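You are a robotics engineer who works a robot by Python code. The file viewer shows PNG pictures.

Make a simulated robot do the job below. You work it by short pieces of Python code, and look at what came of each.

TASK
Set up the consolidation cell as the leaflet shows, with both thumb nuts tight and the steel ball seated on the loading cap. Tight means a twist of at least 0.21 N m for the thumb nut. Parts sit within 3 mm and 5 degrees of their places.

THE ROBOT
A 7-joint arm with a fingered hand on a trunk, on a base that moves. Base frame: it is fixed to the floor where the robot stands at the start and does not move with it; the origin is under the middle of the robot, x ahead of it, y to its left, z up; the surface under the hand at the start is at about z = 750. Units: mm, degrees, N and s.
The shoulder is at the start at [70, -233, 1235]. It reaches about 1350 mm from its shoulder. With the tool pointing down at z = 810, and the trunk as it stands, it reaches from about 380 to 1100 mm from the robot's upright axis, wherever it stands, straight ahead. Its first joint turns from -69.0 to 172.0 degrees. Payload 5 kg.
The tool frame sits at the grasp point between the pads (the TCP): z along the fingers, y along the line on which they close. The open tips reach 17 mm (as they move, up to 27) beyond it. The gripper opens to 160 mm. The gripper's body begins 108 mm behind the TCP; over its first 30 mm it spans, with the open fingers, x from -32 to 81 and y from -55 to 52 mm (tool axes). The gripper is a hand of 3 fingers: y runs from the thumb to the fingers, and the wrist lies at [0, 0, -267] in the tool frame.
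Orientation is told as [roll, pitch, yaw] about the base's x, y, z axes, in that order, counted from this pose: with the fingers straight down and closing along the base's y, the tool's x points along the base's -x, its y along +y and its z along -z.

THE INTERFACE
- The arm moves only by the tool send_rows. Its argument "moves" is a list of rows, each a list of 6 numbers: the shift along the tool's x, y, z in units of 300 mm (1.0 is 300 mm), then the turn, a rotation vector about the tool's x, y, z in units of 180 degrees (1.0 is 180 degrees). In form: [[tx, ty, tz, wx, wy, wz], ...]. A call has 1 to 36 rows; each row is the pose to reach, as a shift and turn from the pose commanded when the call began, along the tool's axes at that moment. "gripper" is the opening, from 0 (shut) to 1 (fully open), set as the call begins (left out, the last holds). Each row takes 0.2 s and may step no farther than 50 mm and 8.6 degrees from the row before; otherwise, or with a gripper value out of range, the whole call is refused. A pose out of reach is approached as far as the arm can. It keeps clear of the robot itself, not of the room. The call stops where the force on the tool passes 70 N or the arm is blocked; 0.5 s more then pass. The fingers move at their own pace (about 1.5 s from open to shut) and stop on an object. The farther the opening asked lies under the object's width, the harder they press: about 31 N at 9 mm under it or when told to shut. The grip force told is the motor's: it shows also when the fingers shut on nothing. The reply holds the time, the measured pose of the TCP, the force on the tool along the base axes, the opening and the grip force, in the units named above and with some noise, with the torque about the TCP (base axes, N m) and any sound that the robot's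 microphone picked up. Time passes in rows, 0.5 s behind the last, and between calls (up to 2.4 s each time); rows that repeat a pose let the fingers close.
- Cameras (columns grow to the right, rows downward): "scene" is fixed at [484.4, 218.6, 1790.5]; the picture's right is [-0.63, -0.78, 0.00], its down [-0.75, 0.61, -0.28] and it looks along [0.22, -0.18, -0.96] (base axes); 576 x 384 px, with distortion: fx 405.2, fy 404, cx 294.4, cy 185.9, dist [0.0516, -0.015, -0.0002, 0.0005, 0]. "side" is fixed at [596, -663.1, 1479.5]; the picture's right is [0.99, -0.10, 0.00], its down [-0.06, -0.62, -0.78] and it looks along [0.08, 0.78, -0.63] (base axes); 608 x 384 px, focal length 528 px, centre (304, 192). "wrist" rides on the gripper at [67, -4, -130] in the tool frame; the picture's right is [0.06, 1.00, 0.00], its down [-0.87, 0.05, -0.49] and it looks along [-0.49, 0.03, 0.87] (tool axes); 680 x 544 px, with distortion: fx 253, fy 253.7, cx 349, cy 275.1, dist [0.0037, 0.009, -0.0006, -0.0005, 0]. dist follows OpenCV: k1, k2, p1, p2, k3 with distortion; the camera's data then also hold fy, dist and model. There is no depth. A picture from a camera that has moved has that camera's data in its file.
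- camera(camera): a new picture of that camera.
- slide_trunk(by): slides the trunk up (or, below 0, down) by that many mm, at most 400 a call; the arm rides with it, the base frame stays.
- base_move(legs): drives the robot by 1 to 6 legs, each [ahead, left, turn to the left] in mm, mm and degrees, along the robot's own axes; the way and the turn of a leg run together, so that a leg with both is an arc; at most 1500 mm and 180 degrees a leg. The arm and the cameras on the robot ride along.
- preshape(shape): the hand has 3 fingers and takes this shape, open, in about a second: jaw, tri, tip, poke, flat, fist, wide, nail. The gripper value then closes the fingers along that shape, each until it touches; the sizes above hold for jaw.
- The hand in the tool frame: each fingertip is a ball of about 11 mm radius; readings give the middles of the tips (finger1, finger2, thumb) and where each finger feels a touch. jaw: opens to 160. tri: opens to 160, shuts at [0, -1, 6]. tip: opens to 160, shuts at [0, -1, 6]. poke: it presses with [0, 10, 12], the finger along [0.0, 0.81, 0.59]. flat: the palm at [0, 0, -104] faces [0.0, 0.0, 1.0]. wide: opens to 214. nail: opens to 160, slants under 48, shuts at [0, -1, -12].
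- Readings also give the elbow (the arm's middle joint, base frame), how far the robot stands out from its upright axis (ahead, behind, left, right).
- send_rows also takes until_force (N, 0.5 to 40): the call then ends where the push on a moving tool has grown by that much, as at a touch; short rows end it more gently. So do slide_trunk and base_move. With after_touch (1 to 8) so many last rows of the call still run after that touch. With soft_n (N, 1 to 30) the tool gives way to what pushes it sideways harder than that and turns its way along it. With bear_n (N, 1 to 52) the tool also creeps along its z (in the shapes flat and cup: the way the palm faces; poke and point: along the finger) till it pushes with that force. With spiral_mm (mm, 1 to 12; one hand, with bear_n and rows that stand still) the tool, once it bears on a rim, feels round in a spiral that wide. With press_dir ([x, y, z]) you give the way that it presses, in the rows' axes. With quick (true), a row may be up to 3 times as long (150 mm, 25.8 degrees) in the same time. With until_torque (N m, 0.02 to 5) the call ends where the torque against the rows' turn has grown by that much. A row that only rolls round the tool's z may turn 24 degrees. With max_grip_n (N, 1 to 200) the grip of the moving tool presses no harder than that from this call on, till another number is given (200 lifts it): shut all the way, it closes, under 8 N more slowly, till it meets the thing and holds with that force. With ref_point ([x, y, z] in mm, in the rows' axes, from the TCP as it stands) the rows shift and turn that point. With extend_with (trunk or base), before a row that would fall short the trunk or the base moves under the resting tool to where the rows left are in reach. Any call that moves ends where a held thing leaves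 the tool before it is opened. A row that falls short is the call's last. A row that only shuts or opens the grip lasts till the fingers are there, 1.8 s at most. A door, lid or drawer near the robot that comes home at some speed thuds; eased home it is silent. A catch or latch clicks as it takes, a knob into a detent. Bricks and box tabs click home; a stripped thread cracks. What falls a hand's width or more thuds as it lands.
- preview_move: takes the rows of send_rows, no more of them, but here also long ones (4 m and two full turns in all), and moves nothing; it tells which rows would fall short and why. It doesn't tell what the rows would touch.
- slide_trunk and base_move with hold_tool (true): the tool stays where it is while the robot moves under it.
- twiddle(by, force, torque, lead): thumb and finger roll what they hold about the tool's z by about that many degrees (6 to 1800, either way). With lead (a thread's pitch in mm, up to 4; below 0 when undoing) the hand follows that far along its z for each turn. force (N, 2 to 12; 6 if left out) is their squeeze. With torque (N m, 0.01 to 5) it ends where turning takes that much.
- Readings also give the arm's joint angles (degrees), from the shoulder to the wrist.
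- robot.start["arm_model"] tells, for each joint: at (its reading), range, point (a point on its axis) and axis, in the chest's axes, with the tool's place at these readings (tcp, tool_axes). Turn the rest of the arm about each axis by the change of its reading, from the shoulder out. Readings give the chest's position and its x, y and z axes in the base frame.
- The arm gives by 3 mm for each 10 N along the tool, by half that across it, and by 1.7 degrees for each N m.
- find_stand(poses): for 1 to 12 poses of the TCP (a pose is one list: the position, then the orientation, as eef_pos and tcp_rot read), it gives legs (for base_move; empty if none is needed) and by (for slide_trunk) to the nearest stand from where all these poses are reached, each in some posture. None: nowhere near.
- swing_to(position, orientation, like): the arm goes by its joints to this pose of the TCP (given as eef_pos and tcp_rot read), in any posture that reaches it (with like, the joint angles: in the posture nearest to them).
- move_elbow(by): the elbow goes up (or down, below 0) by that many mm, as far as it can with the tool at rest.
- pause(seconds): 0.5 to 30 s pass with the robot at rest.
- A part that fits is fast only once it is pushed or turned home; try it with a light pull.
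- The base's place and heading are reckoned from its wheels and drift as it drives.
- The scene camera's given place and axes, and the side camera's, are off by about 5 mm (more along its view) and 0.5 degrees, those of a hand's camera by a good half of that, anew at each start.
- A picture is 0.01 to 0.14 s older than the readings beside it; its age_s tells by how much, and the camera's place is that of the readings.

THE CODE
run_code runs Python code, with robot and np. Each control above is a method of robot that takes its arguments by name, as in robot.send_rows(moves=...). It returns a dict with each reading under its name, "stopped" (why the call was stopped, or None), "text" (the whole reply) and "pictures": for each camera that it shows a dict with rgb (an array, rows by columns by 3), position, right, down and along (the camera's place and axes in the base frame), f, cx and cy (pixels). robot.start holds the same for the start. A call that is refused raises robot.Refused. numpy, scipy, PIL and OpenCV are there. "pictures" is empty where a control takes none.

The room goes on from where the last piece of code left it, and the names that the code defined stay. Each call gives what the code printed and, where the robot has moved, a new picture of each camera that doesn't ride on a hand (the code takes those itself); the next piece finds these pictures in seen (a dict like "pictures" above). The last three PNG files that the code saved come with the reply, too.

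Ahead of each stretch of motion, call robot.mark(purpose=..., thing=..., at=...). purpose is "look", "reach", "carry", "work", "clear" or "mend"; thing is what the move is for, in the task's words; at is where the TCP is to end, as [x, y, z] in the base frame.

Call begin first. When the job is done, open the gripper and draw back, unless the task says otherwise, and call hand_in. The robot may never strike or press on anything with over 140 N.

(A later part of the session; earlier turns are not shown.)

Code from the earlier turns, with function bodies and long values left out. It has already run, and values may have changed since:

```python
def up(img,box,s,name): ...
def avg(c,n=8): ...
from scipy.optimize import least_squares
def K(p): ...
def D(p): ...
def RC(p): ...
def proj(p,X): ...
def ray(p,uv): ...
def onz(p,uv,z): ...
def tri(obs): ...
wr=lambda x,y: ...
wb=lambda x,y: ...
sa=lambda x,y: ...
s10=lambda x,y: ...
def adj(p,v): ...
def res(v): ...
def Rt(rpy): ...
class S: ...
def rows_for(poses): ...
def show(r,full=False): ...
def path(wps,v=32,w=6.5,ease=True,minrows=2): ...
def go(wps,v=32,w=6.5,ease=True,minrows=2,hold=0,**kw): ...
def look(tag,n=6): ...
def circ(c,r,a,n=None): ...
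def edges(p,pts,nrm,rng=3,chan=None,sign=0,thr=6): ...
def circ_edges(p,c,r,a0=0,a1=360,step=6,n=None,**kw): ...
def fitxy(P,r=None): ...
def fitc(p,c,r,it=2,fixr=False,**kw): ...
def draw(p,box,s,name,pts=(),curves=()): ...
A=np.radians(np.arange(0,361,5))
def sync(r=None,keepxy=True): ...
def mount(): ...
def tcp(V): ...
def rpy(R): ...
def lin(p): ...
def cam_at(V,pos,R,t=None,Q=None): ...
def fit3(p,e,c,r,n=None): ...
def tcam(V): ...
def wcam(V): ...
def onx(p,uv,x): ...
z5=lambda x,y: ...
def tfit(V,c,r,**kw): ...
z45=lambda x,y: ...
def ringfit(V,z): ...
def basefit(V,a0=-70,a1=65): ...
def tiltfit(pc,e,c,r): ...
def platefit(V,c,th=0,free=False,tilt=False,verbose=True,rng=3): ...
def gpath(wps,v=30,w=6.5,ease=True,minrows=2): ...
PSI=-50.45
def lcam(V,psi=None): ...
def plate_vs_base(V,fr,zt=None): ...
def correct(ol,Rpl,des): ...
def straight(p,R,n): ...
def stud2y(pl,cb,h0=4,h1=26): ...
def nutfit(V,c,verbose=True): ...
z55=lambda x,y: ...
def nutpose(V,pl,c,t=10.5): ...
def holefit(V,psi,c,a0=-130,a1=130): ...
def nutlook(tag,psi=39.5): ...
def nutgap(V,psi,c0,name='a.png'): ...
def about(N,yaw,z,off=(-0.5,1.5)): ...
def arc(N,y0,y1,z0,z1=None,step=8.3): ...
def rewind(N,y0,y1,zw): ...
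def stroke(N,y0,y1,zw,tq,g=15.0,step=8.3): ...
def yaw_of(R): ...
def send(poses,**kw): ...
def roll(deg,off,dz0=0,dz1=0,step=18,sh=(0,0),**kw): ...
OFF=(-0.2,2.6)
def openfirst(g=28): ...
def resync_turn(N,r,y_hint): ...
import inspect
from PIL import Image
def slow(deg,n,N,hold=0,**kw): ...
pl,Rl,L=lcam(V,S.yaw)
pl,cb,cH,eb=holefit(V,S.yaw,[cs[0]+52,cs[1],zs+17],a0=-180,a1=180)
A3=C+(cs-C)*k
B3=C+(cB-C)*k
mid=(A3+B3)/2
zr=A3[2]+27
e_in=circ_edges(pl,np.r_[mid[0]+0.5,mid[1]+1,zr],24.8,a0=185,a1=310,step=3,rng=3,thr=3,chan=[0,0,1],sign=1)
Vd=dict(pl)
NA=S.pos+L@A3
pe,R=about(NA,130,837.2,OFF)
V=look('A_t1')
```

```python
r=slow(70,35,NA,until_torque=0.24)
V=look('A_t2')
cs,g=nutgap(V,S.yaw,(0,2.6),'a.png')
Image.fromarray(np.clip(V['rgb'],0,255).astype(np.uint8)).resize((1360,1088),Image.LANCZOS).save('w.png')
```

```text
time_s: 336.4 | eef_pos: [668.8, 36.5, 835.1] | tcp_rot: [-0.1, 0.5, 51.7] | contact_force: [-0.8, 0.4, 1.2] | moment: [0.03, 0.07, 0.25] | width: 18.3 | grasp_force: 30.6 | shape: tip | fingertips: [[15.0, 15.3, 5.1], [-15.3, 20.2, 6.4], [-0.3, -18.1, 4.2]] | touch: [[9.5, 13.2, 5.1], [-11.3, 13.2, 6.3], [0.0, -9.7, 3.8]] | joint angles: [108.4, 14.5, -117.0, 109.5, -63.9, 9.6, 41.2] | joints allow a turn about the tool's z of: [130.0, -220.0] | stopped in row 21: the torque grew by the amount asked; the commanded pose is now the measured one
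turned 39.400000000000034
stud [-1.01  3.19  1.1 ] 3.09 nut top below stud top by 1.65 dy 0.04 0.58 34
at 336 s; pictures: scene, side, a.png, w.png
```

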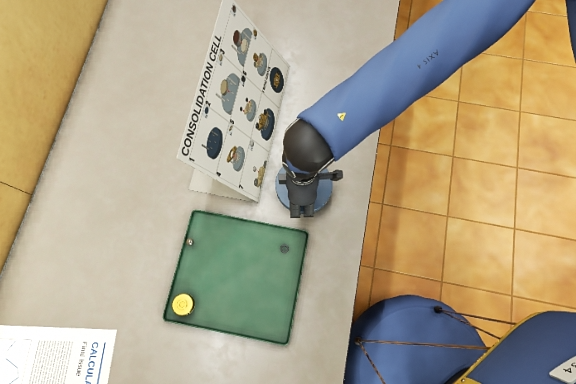

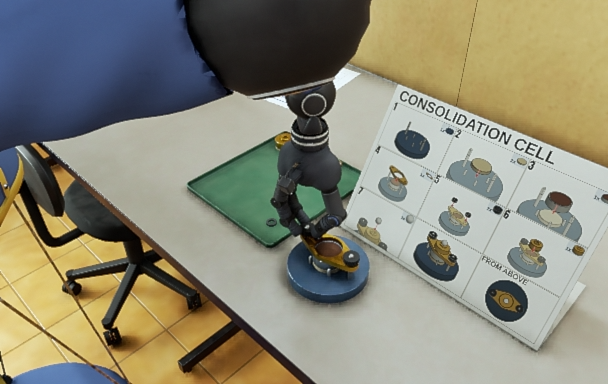

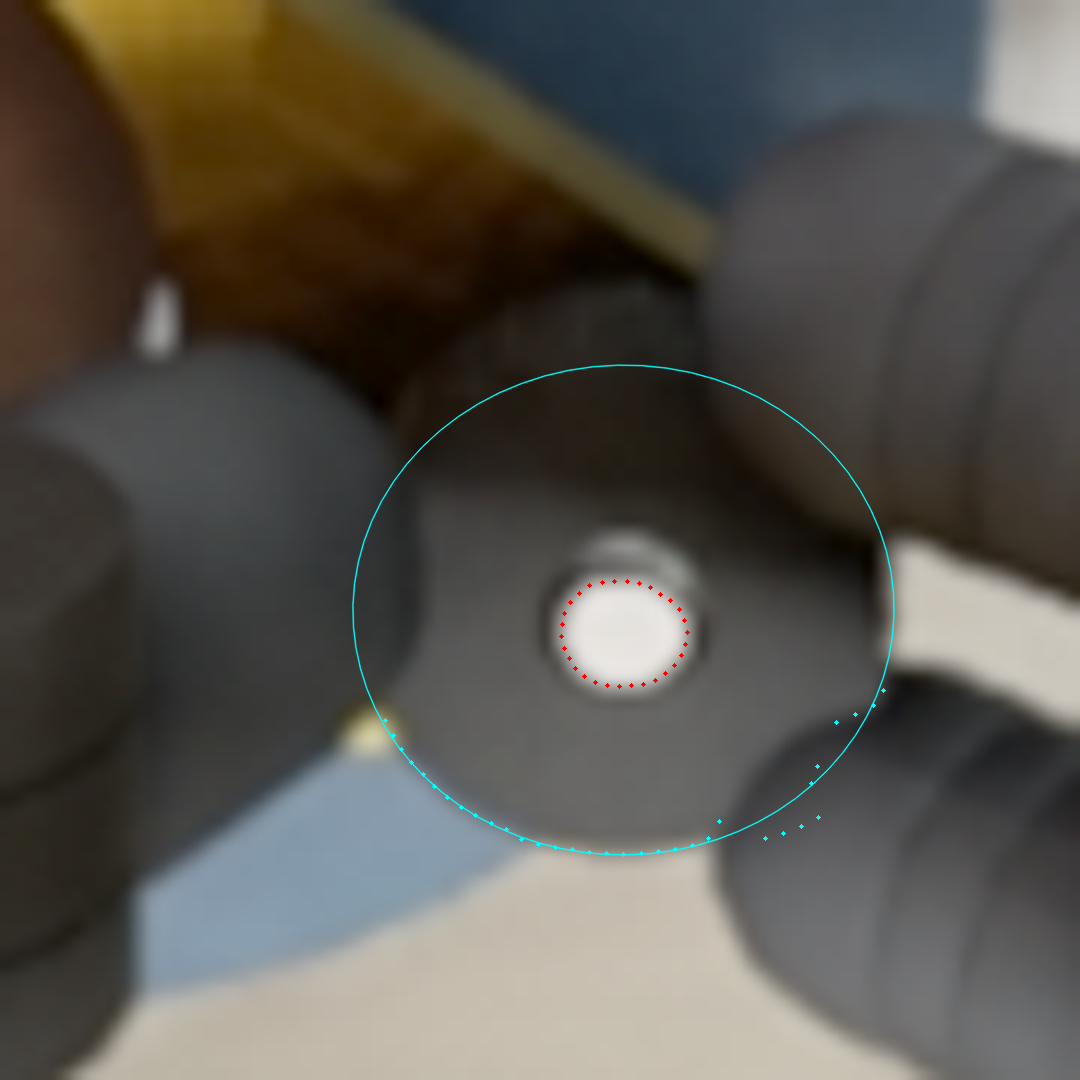

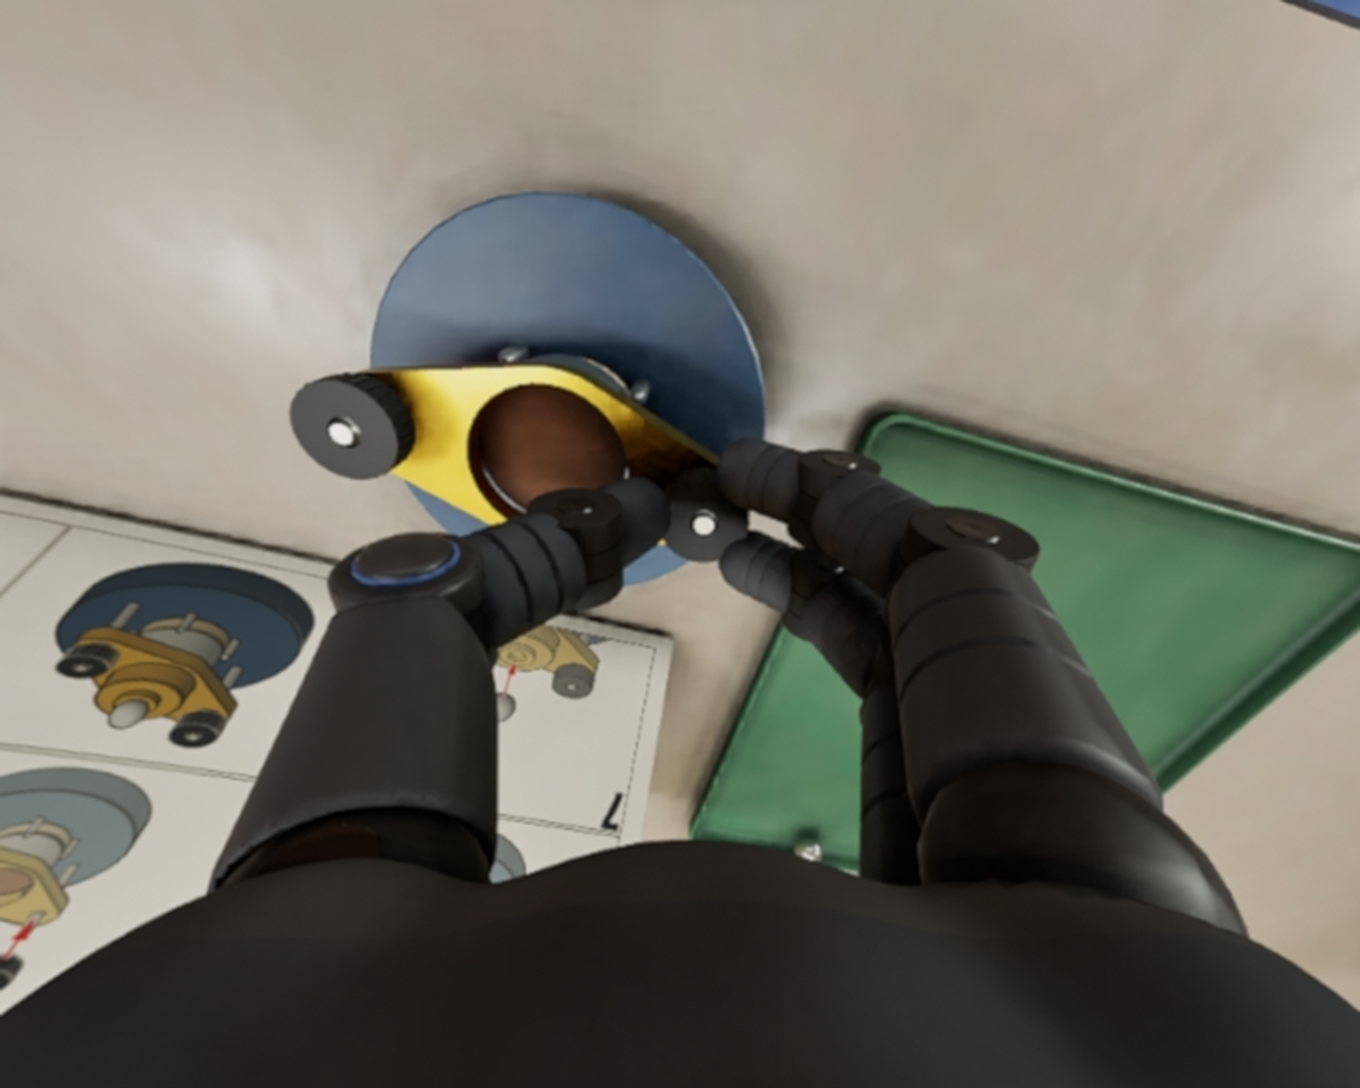

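```python
def twostud(V,sgn,c0=(0,2.8),zs=2.5):
    pl,Rl,L=lcam(V,S.yaw); plg=dict(pl); plg['rgb']=V['rgb'].astype(float)
    c1,_,_,_=fitc(plg,[c0[0],c0[1],zs],3.1,it=3,rng=4,step=12,thr=8,chan=[1,1,1],sign=-1)
    d=L.T@np.array([np.cos(np.radians(PSI)),np.sin(np.radians(PSI)),0])*104*sgn
    c2,r2,s2,_=fitc(plg,c1+d,3.1,it=4,rng=5,step=12,thr=8,chan=[1,1,1],sign=-1)
    C=pl['position']; k=104/np.linalg.norm(c2[:2]-c1[:2]); a=C+(c1-C)*k; b=C+(c2-C)*k
    w=L@(b-a)*sgn
    print('near stud',a.round(2),'far',b.round(2),round(r2,2),round(s2,2),'dir',np.degrees(np.arctan2(w[1],w[0])).round(2)); return a,b
twostud(V,1)
r=slow(14,14,NA,until_torque=0.08)
V=look('A_t3'); twostud(V,1)
```

```text
near stud [-0.87  3.18  0.82] far [ 20.63 -98.58   0.82] 3.05 0.06 dir -50.23
time_s: 337.5 | eef_pos: [668.7, 36.2, 835.3] | tcp_rot: [0.2, 0.4, 50.4] | contact_force: [0.2, 0.6, 1.1] | moment: [0.05, 0.07, 0.24] | width: 17.3 | grasp_force: 31.5 | shape: tip | fingertips: [[15.1, 16.6, 5.8], [-15.3, 20.2, 6.4], [-0.3, -18.1, 4.2]] | touch: [[8.9, 12.8, 6.1], [-10.6, 14.1, 6.0], [-0.4, -9.9, 4.5]] | joint angles: [108.2, 14.8, -116.7, 109.4, -64.1, 9.7, 42.3] | joints allow a turn about the tool's z of: [130.0, -220.0] | stopped in row 4: the torque grew by the amount asked; the commanded pose is now the measured one
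turned 1.299999999999983
near stud [-1.1   3.29  1.17] far [ 18.17 -98.91   1.17] 3.09 0.07 dir -50.28
at 337 s; pictures: scene, side
```

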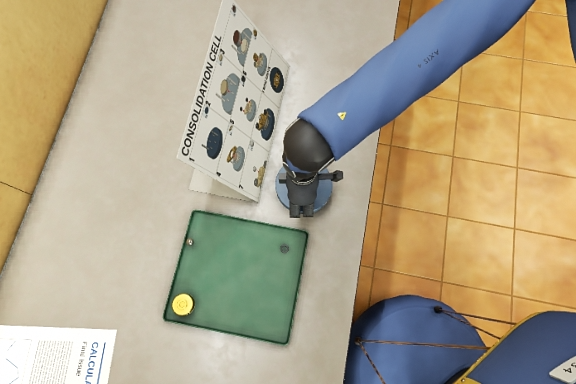

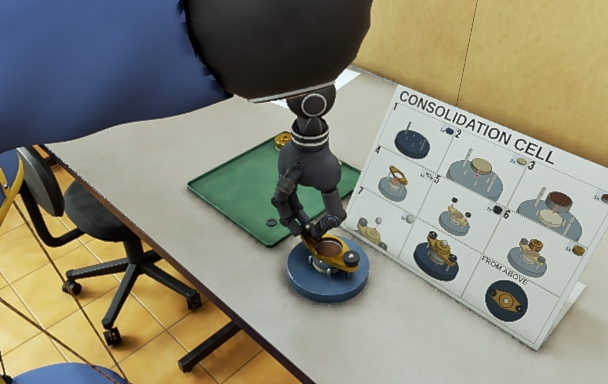

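```python
r=slow(14,14,NA,until_torque=0.12)
V=look('A_t4'); twostud(V,1)
```

```text
time_s: 342.5 | eef_pos: [668.4, 36.3, 834.0] | tcp_rot: [0.3, 0.3, 39.2] | contact_force: [-1.1, 1.0, 0.1] | moment: [0.09, 0.05, 0.31] | width: 17.6 | grasp_force: 31.0 | shape: tip | fingertips: [[15.1, 16.6, 5.8], [-15.3, 20.2, 6.4], [-0.3, -18.1, 4.2]] | touch: [[9.4, 12.7, 5.9], [-12.2, 13.6, 6.0], [-0.2, -10.1, 3.6]] | joint angles: [107.1, 15.5, -115.2, 109.5, -65.5, 9.0, 53.1] | joints allow a turn about the tool's z of: [120.0, -230.0] | stopped in row 14: the torque grew by the amount asked; the commanded pose is now the measured one
turned 11.199999999999989
near stud [-1.26  3.33  1.09] far [  -2.08 -100.66    1.09] 3.11 0.08 dir -50.34
at 343 s; pictures: scene, side
```

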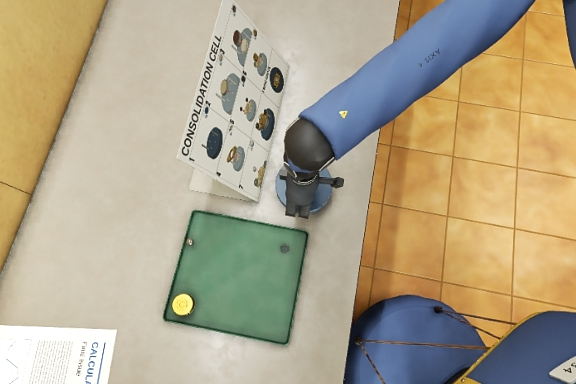

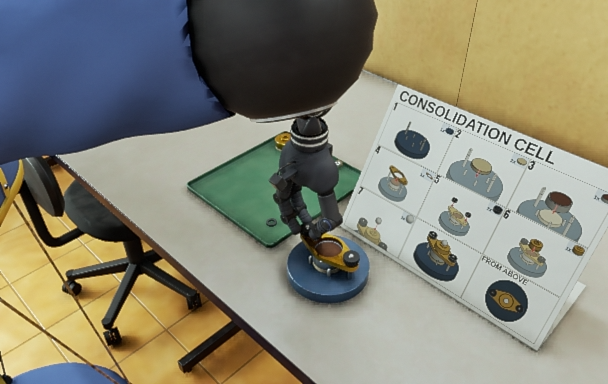

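```python
sc=avg('scene',8); sd=avg('side',8)
u=proj(sc,np.array([[652,417,770.]]))[0]; print(u)
up(np.clip(sc['rgb'],0,255).astype(np.uint8),(150,225,230,335),10,'a.png')
u=proj(sd,np.array([[652,417,770.]]))[0]; print(u)
up(np.clip(sd['rgb'],0,255).astype(np.uint8),(400,190,570,330),7,'b.png')
for i,v in enumerate(S.views):
    try:
        u=proj(v,np.array([[652,417,770.]]))[0]
        if 0<u[0]<680 and 0<u[1]<420: print(i,v['tag'],v['eef'],v['rot'],u.round())
    except Exception as e: pass
```

```text
[186.49445513 301.49101703]
[282.39451636 141.91200269]
0 start [ 681.8  131.9 1018. ] [ 0.2  0.1 -0.1] [554. 176.]
1 stone_hover [656.2 186.8 850.2] [ -0.1   0.2 -24.9] [678.  86.]
24 plate_hover [644.2 316.9 799.9] [-0.3  0.1 39.5] [432. 327.]
25 p1 [646.7 314.1 760.6] [-0.7  0.  39.7] [452. 368.]
26 p2 [646.6 315.1 759.2] [-0.4  0.  39.6] [453. 368.]
27 p3 [646.2 315.9 759.2] [-0.3 -0.2 39.6] [453. 369.]
28 p4 [645.1 315.  769.9] [-0.1  0.1 39.6] [447. 358.]
29 p5 [644.7 315.4 793.7] [-0.1  0.  39.6] [438. 334.]
34 nutA_hover [571.4 180.8 801. ] [-0.1 -0.1  9.9] [576. 377.]
35 nutA_grip [571.1 178.3 772.3] [ 0.  -0.1  9.8] [603. 407.]
36 nutA_lift [570.9 179.3 786.8] [ 0.  -0.1  9.8] [590. 389.]
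37 nutA_over [666.9  35.2 896.9] [-0.1  0.1 39.2] [544. 374.]
38 nutA_near [668.5  37.7 854.1] [ 0.   0.  39.5] [565. 401.]
39 nutA_touch [668.4  36.5 838.8] [ 0.  -0.1 39.5] [576. 412.]
40 nutA_t1 [666.5  39.5 836.2] [ 0.4 -0.4 39.5] [572. 412.]
41 nutA_t2 [667.8  40.7 834.6] [ 0.2 -0.5 30.5] [622. 386.]
49 nutB_hover [579.5 378.1 805.6] [ 1.000e-01 -1.000e-01  1.477e+02] [240. 177.]
50 nutB_grip [581.3 377.5 773. ] [ 1.000e-01 -1.000e-01  1.477e+02] [208. 187.]
51 nutB_lift [579.9 378.6 789.4] [ 1.000e-01 -1.000e-01  1.477e+02] [228. 177.]
52 nutB_lift2 [580.3 377.3 790.2] [ 1.000e-01 -1.000e-01  1.477e+02] [225. 179.]
66 A_above [668.8  41.7 857.6] [  0.2   0.3 129.7] [177. 417.]
71 A_t4 [668.4  36.3 834. ] [ 0.3  0.3 39.2] [579. 415.]
at 343 s; pictures: a.png, b.png
```

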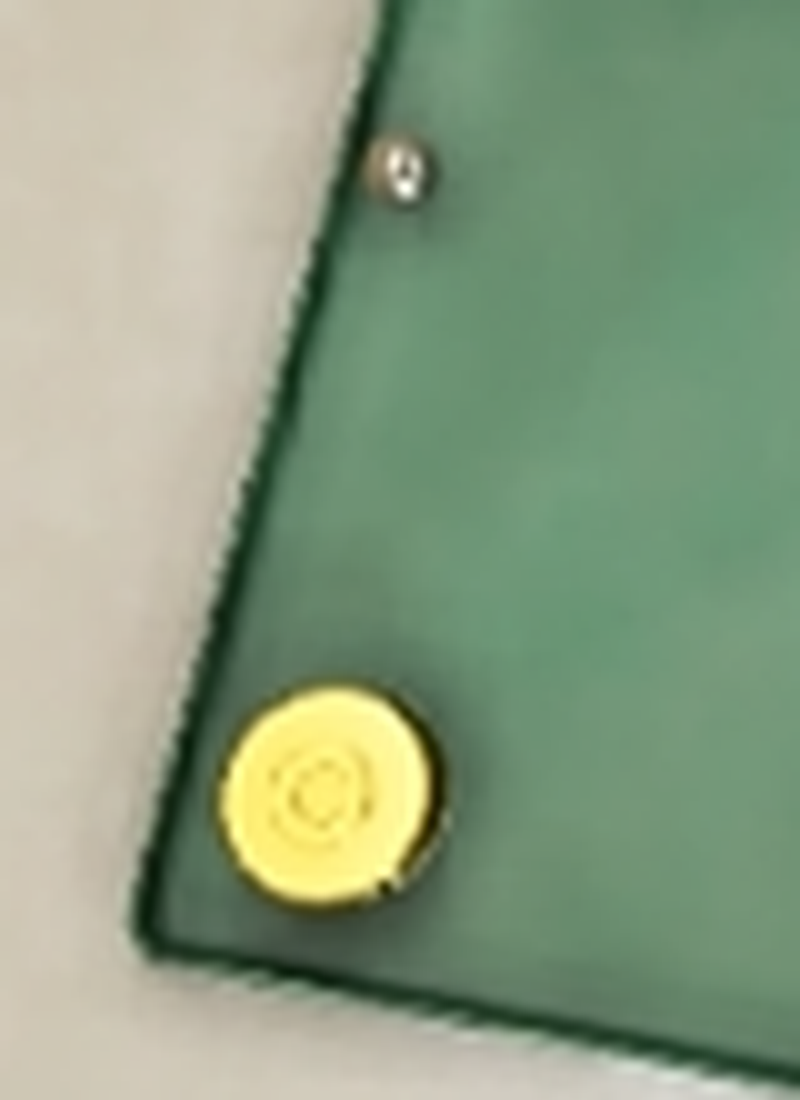

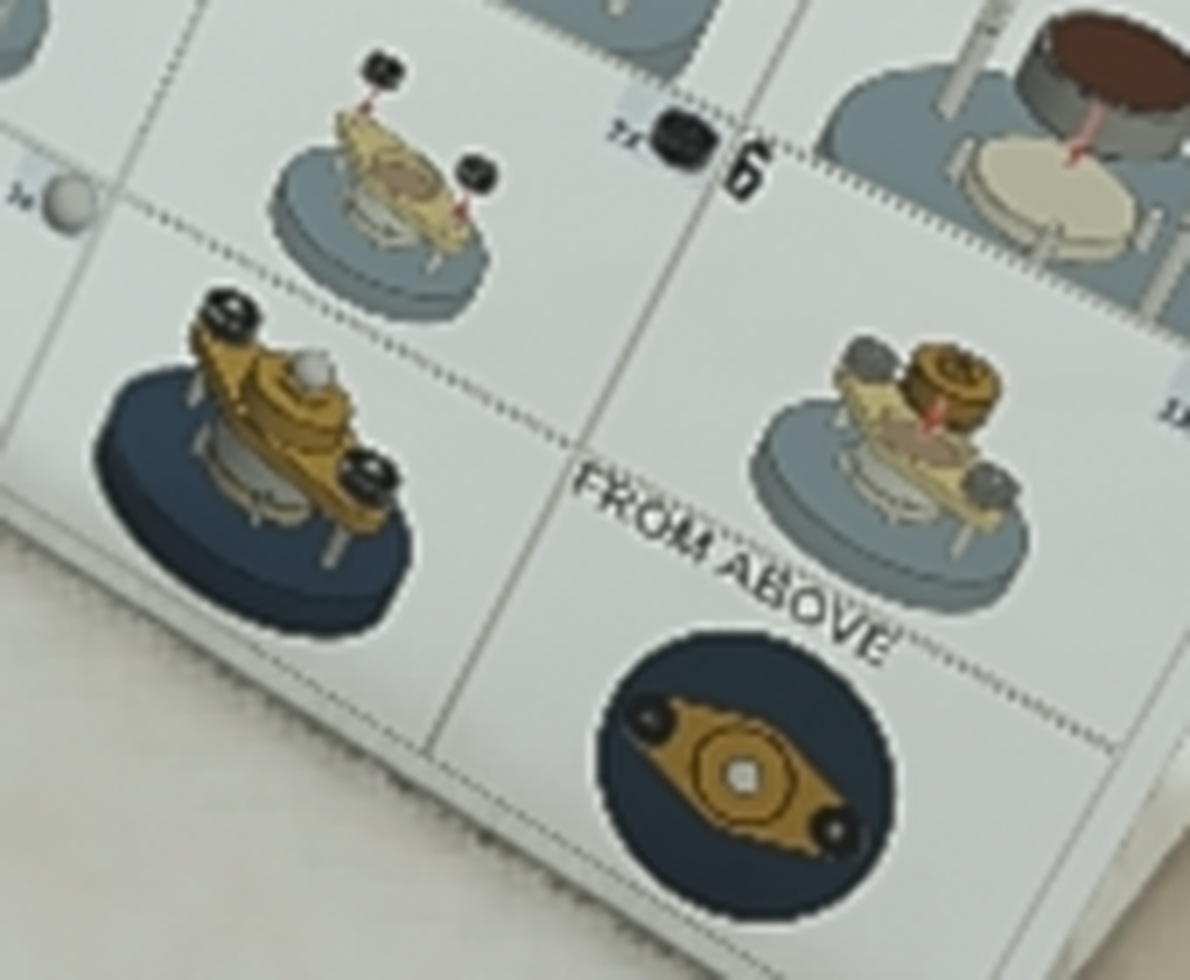

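```python
def g8(V,g=0.8): return (255*(np.clip(V['rgb'],0,255)/255.)**g).astype(np.uint8)
up(g8(S.views[49]),(170,110,310,250),8,'a.png')
up(g8(S.views[50]),(130,110,290,270),7,'b.png')
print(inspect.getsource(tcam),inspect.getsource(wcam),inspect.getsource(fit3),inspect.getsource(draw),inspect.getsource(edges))
```

```text
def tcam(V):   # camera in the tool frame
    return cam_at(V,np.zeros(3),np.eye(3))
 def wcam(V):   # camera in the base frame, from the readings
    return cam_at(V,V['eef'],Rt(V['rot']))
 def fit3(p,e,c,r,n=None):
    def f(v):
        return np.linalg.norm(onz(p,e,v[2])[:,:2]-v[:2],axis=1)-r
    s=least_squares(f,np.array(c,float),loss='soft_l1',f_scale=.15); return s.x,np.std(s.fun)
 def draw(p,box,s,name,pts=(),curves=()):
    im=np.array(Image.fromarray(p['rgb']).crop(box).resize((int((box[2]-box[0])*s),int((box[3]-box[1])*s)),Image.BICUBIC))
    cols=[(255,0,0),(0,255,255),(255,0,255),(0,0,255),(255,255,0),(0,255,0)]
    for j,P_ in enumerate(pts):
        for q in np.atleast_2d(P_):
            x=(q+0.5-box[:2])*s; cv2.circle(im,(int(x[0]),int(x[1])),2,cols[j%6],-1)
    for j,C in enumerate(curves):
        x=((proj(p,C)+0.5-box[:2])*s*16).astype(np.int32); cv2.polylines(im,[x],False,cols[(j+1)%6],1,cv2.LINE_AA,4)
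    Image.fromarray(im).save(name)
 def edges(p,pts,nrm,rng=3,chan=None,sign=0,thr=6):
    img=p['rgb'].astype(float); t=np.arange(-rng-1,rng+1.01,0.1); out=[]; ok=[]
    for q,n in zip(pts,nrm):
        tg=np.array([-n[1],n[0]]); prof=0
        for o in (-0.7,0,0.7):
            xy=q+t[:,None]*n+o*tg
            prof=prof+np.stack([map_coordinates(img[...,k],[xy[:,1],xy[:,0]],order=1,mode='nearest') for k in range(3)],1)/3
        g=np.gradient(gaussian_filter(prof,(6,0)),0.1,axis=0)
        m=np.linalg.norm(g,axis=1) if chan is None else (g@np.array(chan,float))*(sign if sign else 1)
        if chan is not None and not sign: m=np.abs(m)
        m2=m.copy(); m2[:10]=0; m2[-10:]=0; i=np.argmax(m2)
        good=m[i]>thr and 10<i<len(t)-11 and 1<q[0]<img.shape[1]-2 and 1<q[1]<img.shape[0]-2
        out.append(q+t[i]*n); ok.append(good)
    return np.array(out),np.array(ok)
at 343 s; pictures: a.png, b.png
```

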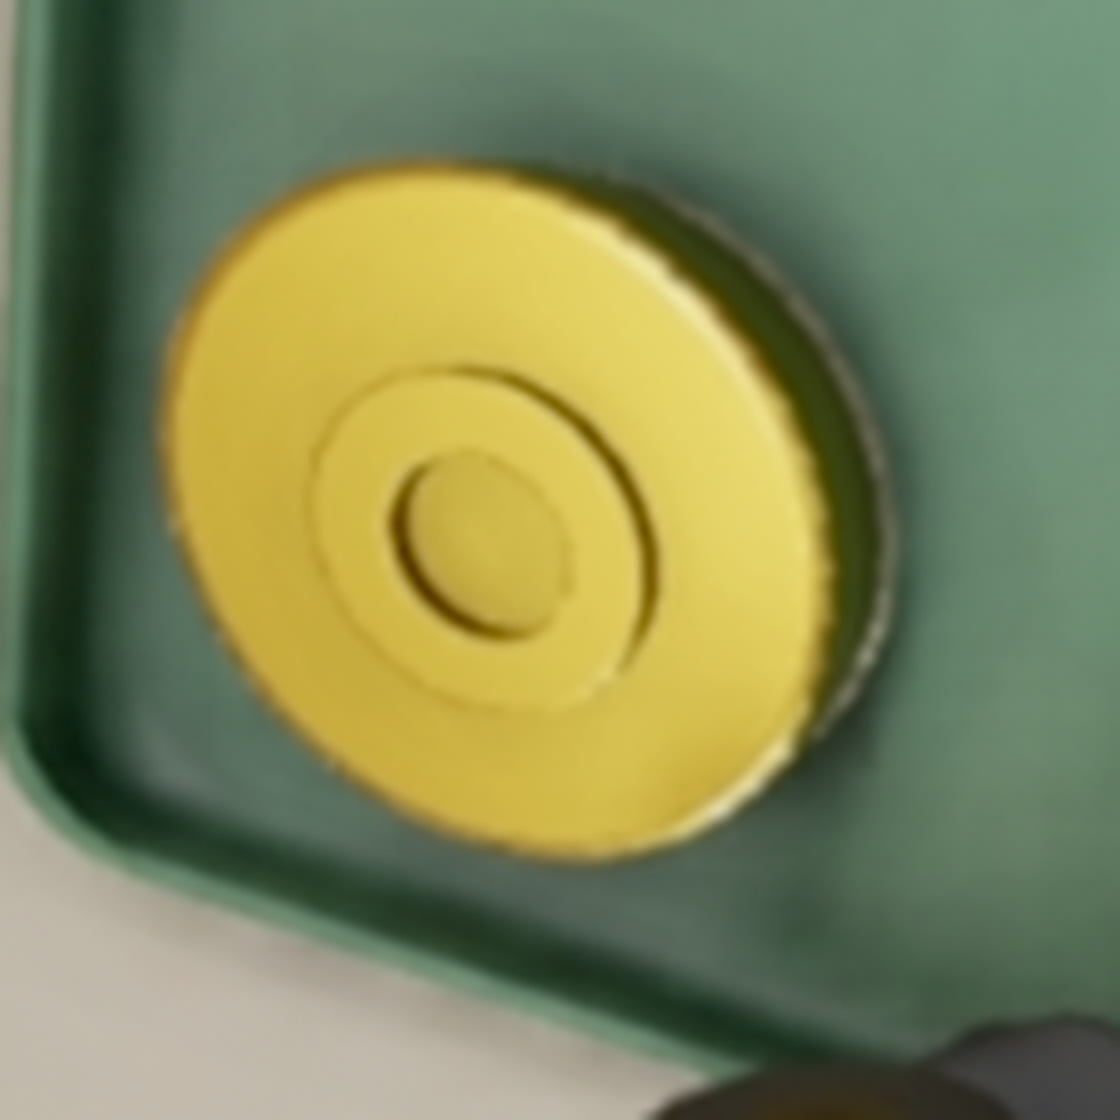

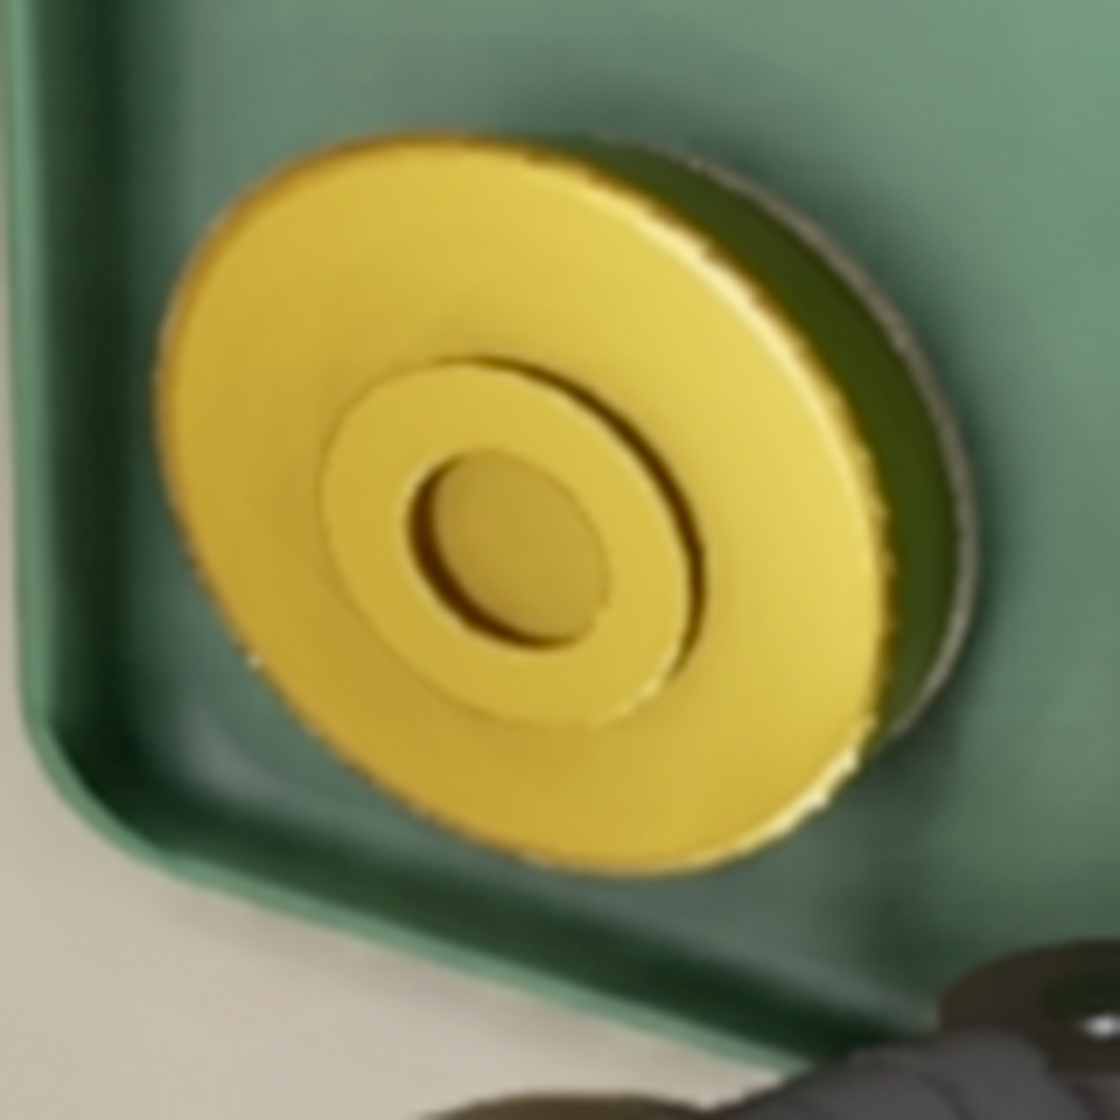

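```python
def capfit(V,c0,zf,box,name,a0,a1):
    pl,Rl,L=lcam(V,V['rot'][2]); plg=dict(pl); plg['rgb']=V['rgb'].astype(float)
    return pl,plg,L
for idx,pt_top,pt_bot,box,s in ((50,None,None,(130,110,290,270),7),(49,None,None,(170,110,310,250),8)):
    V=S.views[idx]; pl,Rl,L=lcam(V,V['rot'][2]); plg=dict(pl); plg['rgb']=V['rgb'].astype(float)
    zf=V['eef'][2]-754.2
    c0=L.T@(np.array([652,417,776.])-V['eef']); print(c0,zf)
    # outline of the top, far side (against the tray)
    ang=np.degrees(np.arctan2(*(pl['position'][:2]-c0[:2])[::-1]))
    ct,rt,st,et=fitc(plg,c0,24.8,it=4,rng=9,step=4,thr=8,a0=ang+80,a1=ang+280,chan=[1,0,-0.5],sign=-1)
    print('top',ct.round(2),round(rt,2),round(st,2))
    ebot=circ_edges(plg,[ct[0],ct[1],zf],rt,a0=ang-50,a1=ang+50,step=4,rng=3,thr=3,chan=[1,0,0],sign=-1)
    C=pl['position']
    def f(w):
        return np.r_[np.linalg.norm(onz(pl,et,w[2])[:,:2]-w[:2],axis=1)-w[3],np.linalg.norm(onz(pl,ebot,zf)[:,:2]-w[:2],axis=1)-w[3]]
    so=least_squares(f,[*ct,rt],loss='soft_l1',f_scale=.15); w=so.x
    print('joint',w.round(2),'height',zf-w[2],np.std(so.fun), 'world',V['eef']+L@w[:3])
    cb_,rb_,sb_,eb_=fitc(plg,[w[0],w[1],w[2]-4],12,it=3,rng=5,step=6,thr=4,a0=ang-70,a1=ang+70,chan=[1,1,0],sign=-1)
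    def f2(v): return np.linalg.norm(onz(pl,eb_,v[0])[:,:2]-w[:2],axis=1)-v[1]
    s2=least_squares(f2,[w[2]-4,12],loss='soft_l1',f_scale=.15); print('boss h',zf-s2.x[0],'r',s2.x[1])
    es_=circ_edges(plg,[w[0],w[1],s2.x[0]],6,a0=ang+110,a1=ang+250,step=8,rng=3,thr=4,chan=[1,1,0],sign=1)
    rs=np.linalg.norm(onz(pl,es_,s2.x[0])[:,:2]-w[:2],axis=1); print('socket r',rs.round(1))
    Vd=dict(pl); Vd['rgb']=g8(V)
    draw(Vd,box,s,'c%d.png'%idx,[et,ebot,eb_,es_],[circ(w[:3],w[3],A),circ([w[0],w[1],zf],w[3],A),circ([w[0],w[1],s2.x[0]],s2.x[1],A),circ([w[0],w[1],s2.x[0]],np.median(rs),A)])
```

```text
[ 38.65309381 -71.16655351  -3.        ] 18.799999999999955
top [ 39.01 -72.76  -3.  ] 25.19 0.16
joint [ 38.88 -73.1   -2.2   25.4 ] height 20.999316047114636 0.14632109325787637 world [653.22879827 418.51389698 775.19931605]
boss h 25.393459511629615 r 11.97937594465361
socket r [6.9 6.9 6.8 6.8 6.9 7.  6.9 6.9 6.9 6.9 7.  7.  6.9 6.9 6.9 6.8 6.7 6.6]
[ 40.49517652 -71.62123064  29.6       ] 51.39999999999998
top [ 38.87 -72.59  29.6 ] 24.82 0.18
joint [ 38.9  -72.59  29.86  24.95] height 21.540322878554946 0.17364487656669947 world [651.16943389 418.67500113 775.74032288]
boss h 26.088428399843227 r 11.609470787694375
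socket r [6.9 6.9 6.9 6.8 6.9 6.8 6.8 6.9 6.9 6.8 6.8 6.9 6.8 6.9 6.8 6.7 6.8 6.8]
at 343 s; pictures: c50.png, c49.png
```

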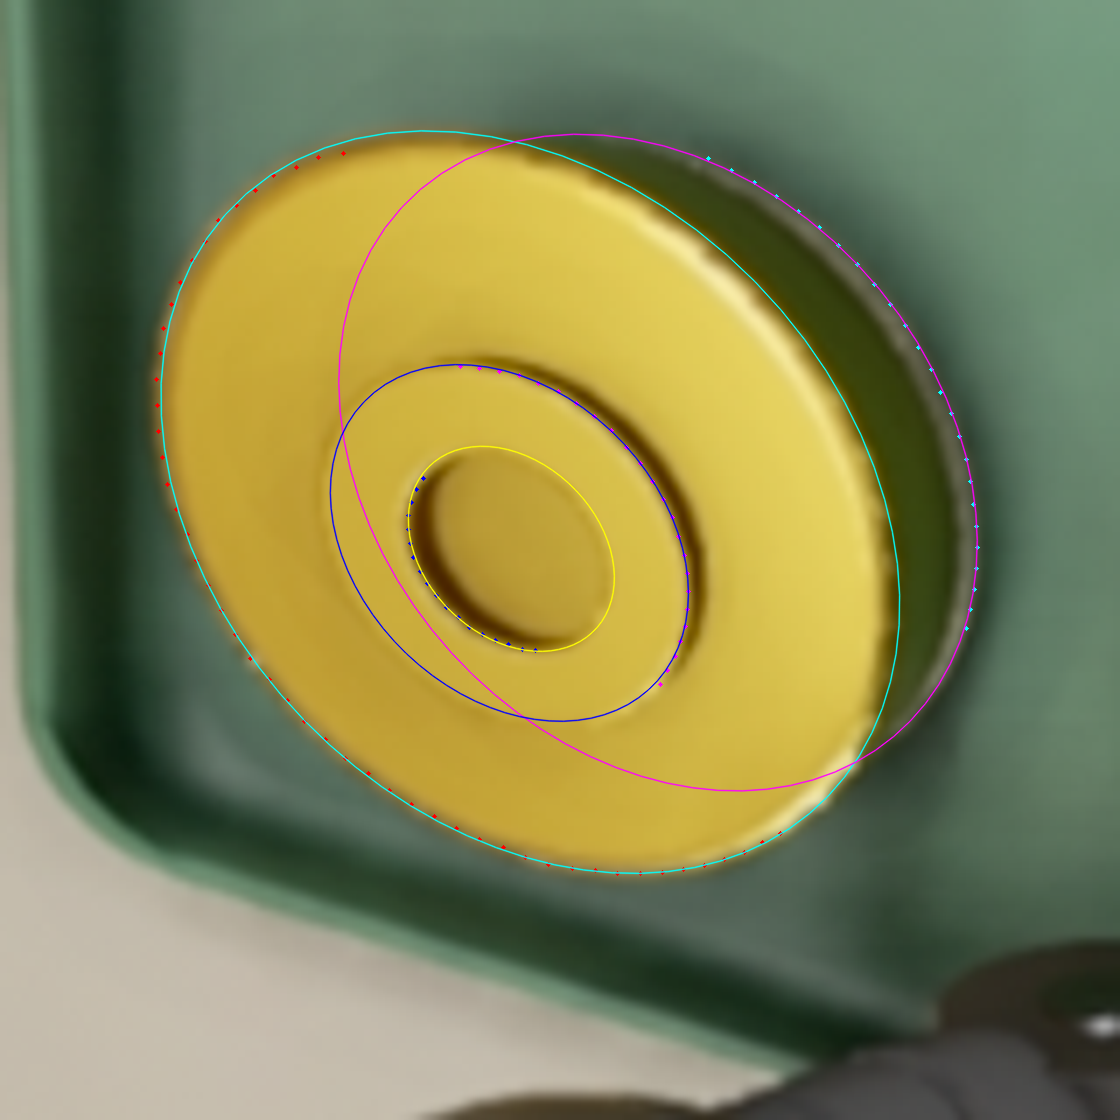

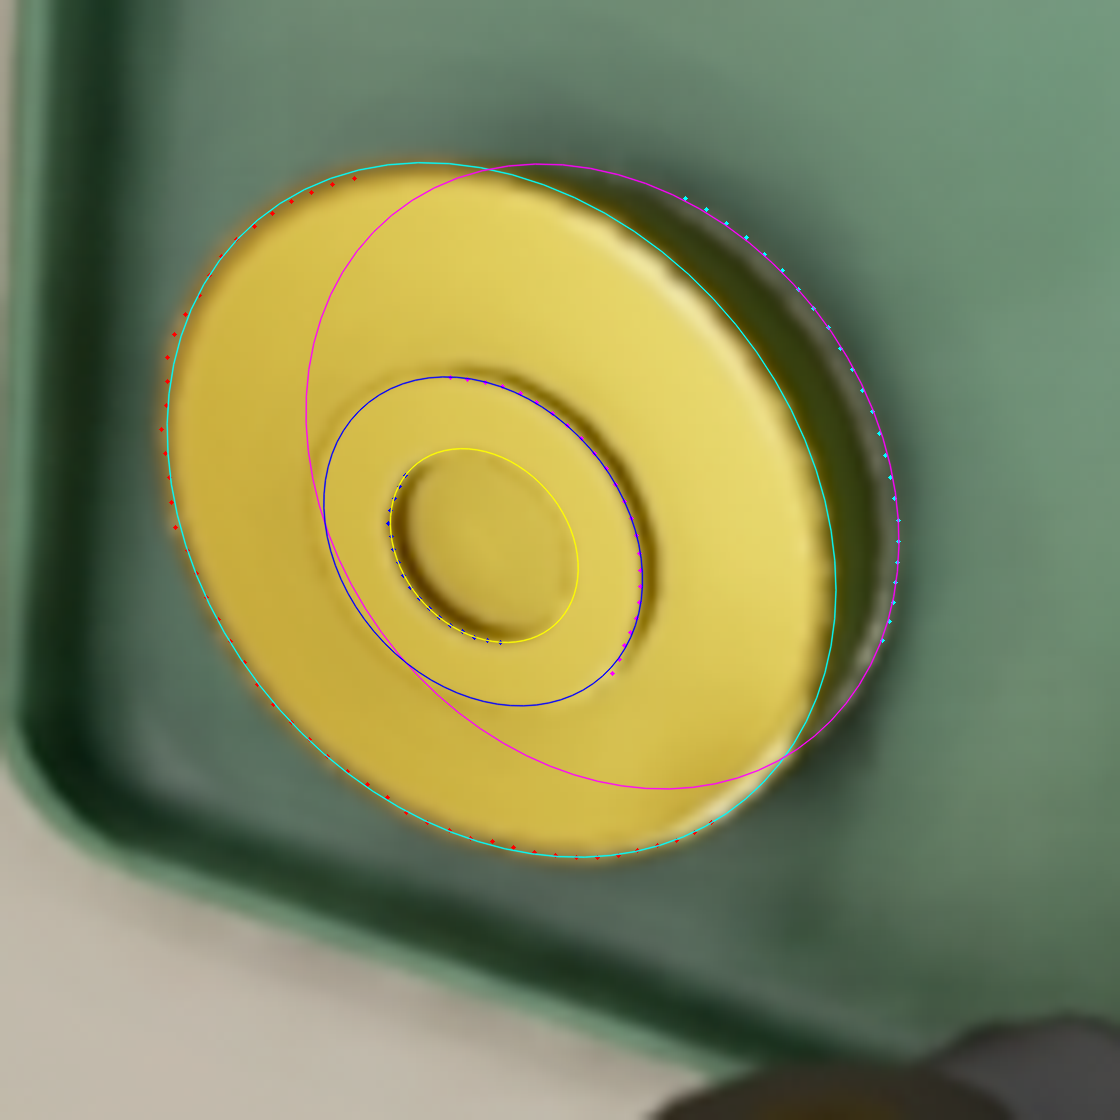

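```python
V=S.views[50]; pw=wcam(V); V2=S.views[49]; pw2=wcam(V2)
def px(box,s,pts): return np.array(pts)/s+np.array(box[:2])-0.5
b50=(130,110,290,270); b49=(170,110,310,250)
for nm,p50,p49 in (('rim1 top',[(15,100),(30,600)],[(35,100),(15,600)]),('rim2 top',[(300,915),(750,1060)],[(250,910),(700,1065)]),('rim1 foot',[(125,100),(125,600)],[(125,100),(92,600)]),('rim2 foot',[(300,830),(800,990)],[(250,820),(700,975)])):
    for z in ((760,764,768) if 'top' in nm else (754.2,)):
        out=[]
        for p_,b,s,pts,cc in ((pw,b50,7,p50,(653.2,418.5)),(pw2,b49,8,p49,(651.2,418.7))):
            P=onz(p_,px(b,s,pts),z)[:,:2]; d=P[1]-P[0]; d/=np.linalg.norm(d); n=np.array([-d[1],d[0]])
            out.append((round(np.degrees(np.arctan2(d[1],d[0])),1),round(float((P[0]-cc)@n),1)))
        print(nm,z,out)
print([ (i,v['tag']) for i,v in enumerate(S.views) if 60<proj(v,np.array([[768,315,763.]]))[0][0]<640 and 0<proj(v,np.array([[768,315,763.]]))[0][1]<400])
V=S.views[24]; u=proj(wcam(V),np.array([[768,315,763.]]))[0]; print(u)
Image.fromarray(g8(V)).resize((1360,1088),Image.LANCZOS).save('w.png')
```

```text
rim1 top 760 [(np.float64(129.4), -44.3), (np.float64(129.6), -43.5)]
rim1 top 764 [(np.float64(129.4), -41.6), (np.float64(129.6), -41.3)]
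rim1 top 768 [(np.float64(129.4), -38.9), (np.float64(129.6), -39.1)]
rim2 top 760 [(np.float64(-140.0), -46.7), (np.float64(-140.2), -46.2)]
rim2 top 764 [(np.float64(-140.0), -44.2), (np.float64(-140.2), -44.1)]
rim2 top 768 [(np.float64(-140.0), -41.6), (np.float64(-140.2), -42.0)]
rim1 foot 754.2 [(np.float64(129.3), -40.9), (np.float64(129.2), -40.3)]
rim2 foot 754.2 [(np.float64(-139.3), -41.4), (np.float64(-139.7), -40.1)]
[(0, 'start'), (1, 'stone_hover'), (2, 'stone_low'), (3, 'stone_touch'), (4, 'stone_grip'), (5, 'stone_nail'), (6, 'stone_nail_touch'), (7, 'stone_nail_2'), (8, 'stone_nail_3'), (9, 'stone_again'), (10, 's1'), (11, 's2'), (12, 's3'), (13, 's4'), (24, 'plate_hover'), (25, 'p1'), (26, 'p2'), (27, 'p3'), (28, 'p4'), (29, 'p5'), (37, 'nutA_over'), (42, 'nutA_w1'), (66, 'A_above'), (67, 'A_grip')]
[252.21822975 331.83989324]
at 343 s; pictures: w.png
```

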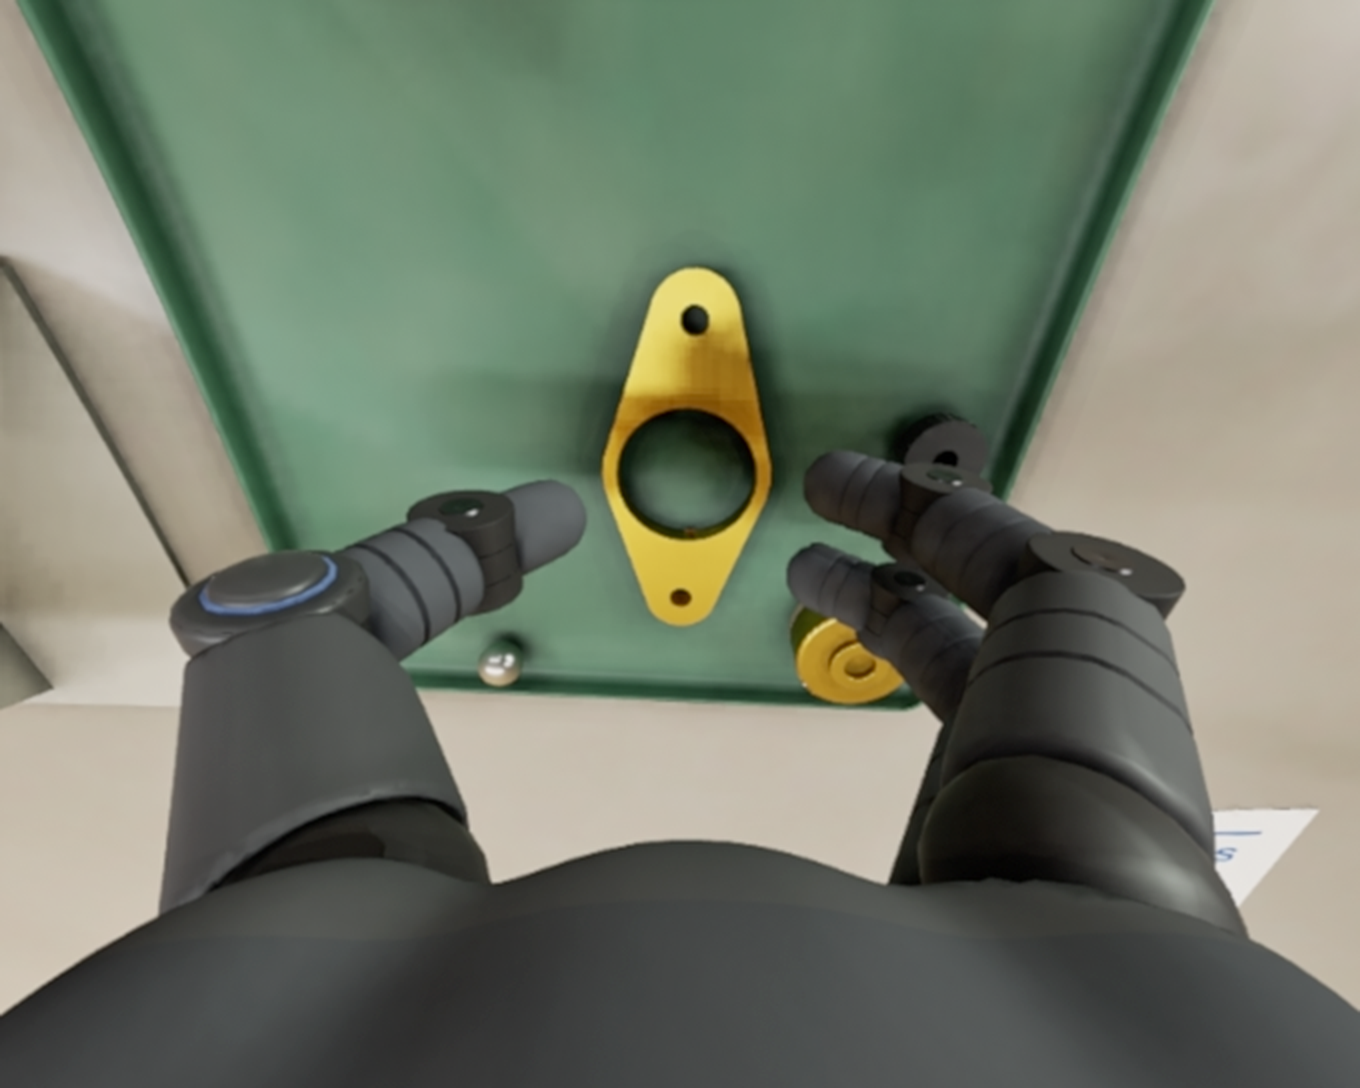

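```python
CAP=np.array([652.2,418.6,776.2]); OC=(-0.3,1.8)
pe,_=about(CAP,172,812,OC)
robot.mark(purpose='reach',thing='loading cap',at=[float(pe[0]),float(pe[1]),779.5])
p0=S.pos.copy(); y0=S.yaw
ps=[(p0+[0,0,1.5],S.R),(p0+[0,0,6],S.R)]
S_pos=S.pos.copy(); S.pos=p0+[0,0,6]
ps+=path([[p0[0],p0[1]+3,866,y0+8],[660,150,885,85],[654,350,865,148],[pe[0],pe[1],830,170],[pe[0],pe[1],812,172]],v=30,w=7.8)
S.pos=S_pos
print(len(ps))
pv=robot.preview_move(moves=rows_for(ps)); print(pv['text'][:300])
r=send(ps,gripper=54/160)
V=look('cap_hover')
Image.fromarray(g8(V)).resize((1360,1088),Image.LANCZOS).save('w.png')
```

```text
23
every row is in reach
fingertips at the last pose, as now bent (base frame): [[667.0, 400.0, 803.0], [637.0, 401.0, 803.0], [657.0, 436.0, 805.0]]
time_s: 348.2 | eef_pos: [655.2, 419.1, 809.2] | tcp_rot: [0.0, -0.1, 171.4] | contact_force: [0.0, -1.2, -0.3] | moment: [-0.02, 0.01, 0.0] | width: 54.3 | grasp_force: 0.0 | shape: tip | fingertips: [[15.3, 36.9, 6.3], [-15.0, 36.9, 6.2], [-0.2, -38.0, 5.4]] | joint angles: [102.4, -23.1, -113.6, 70.9, -66.2, 19.8, -75.6] | joints allow a turn about the tool's z of: [250.0, -90.0]
at 348 s; pictures: scene, side, w.png
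```

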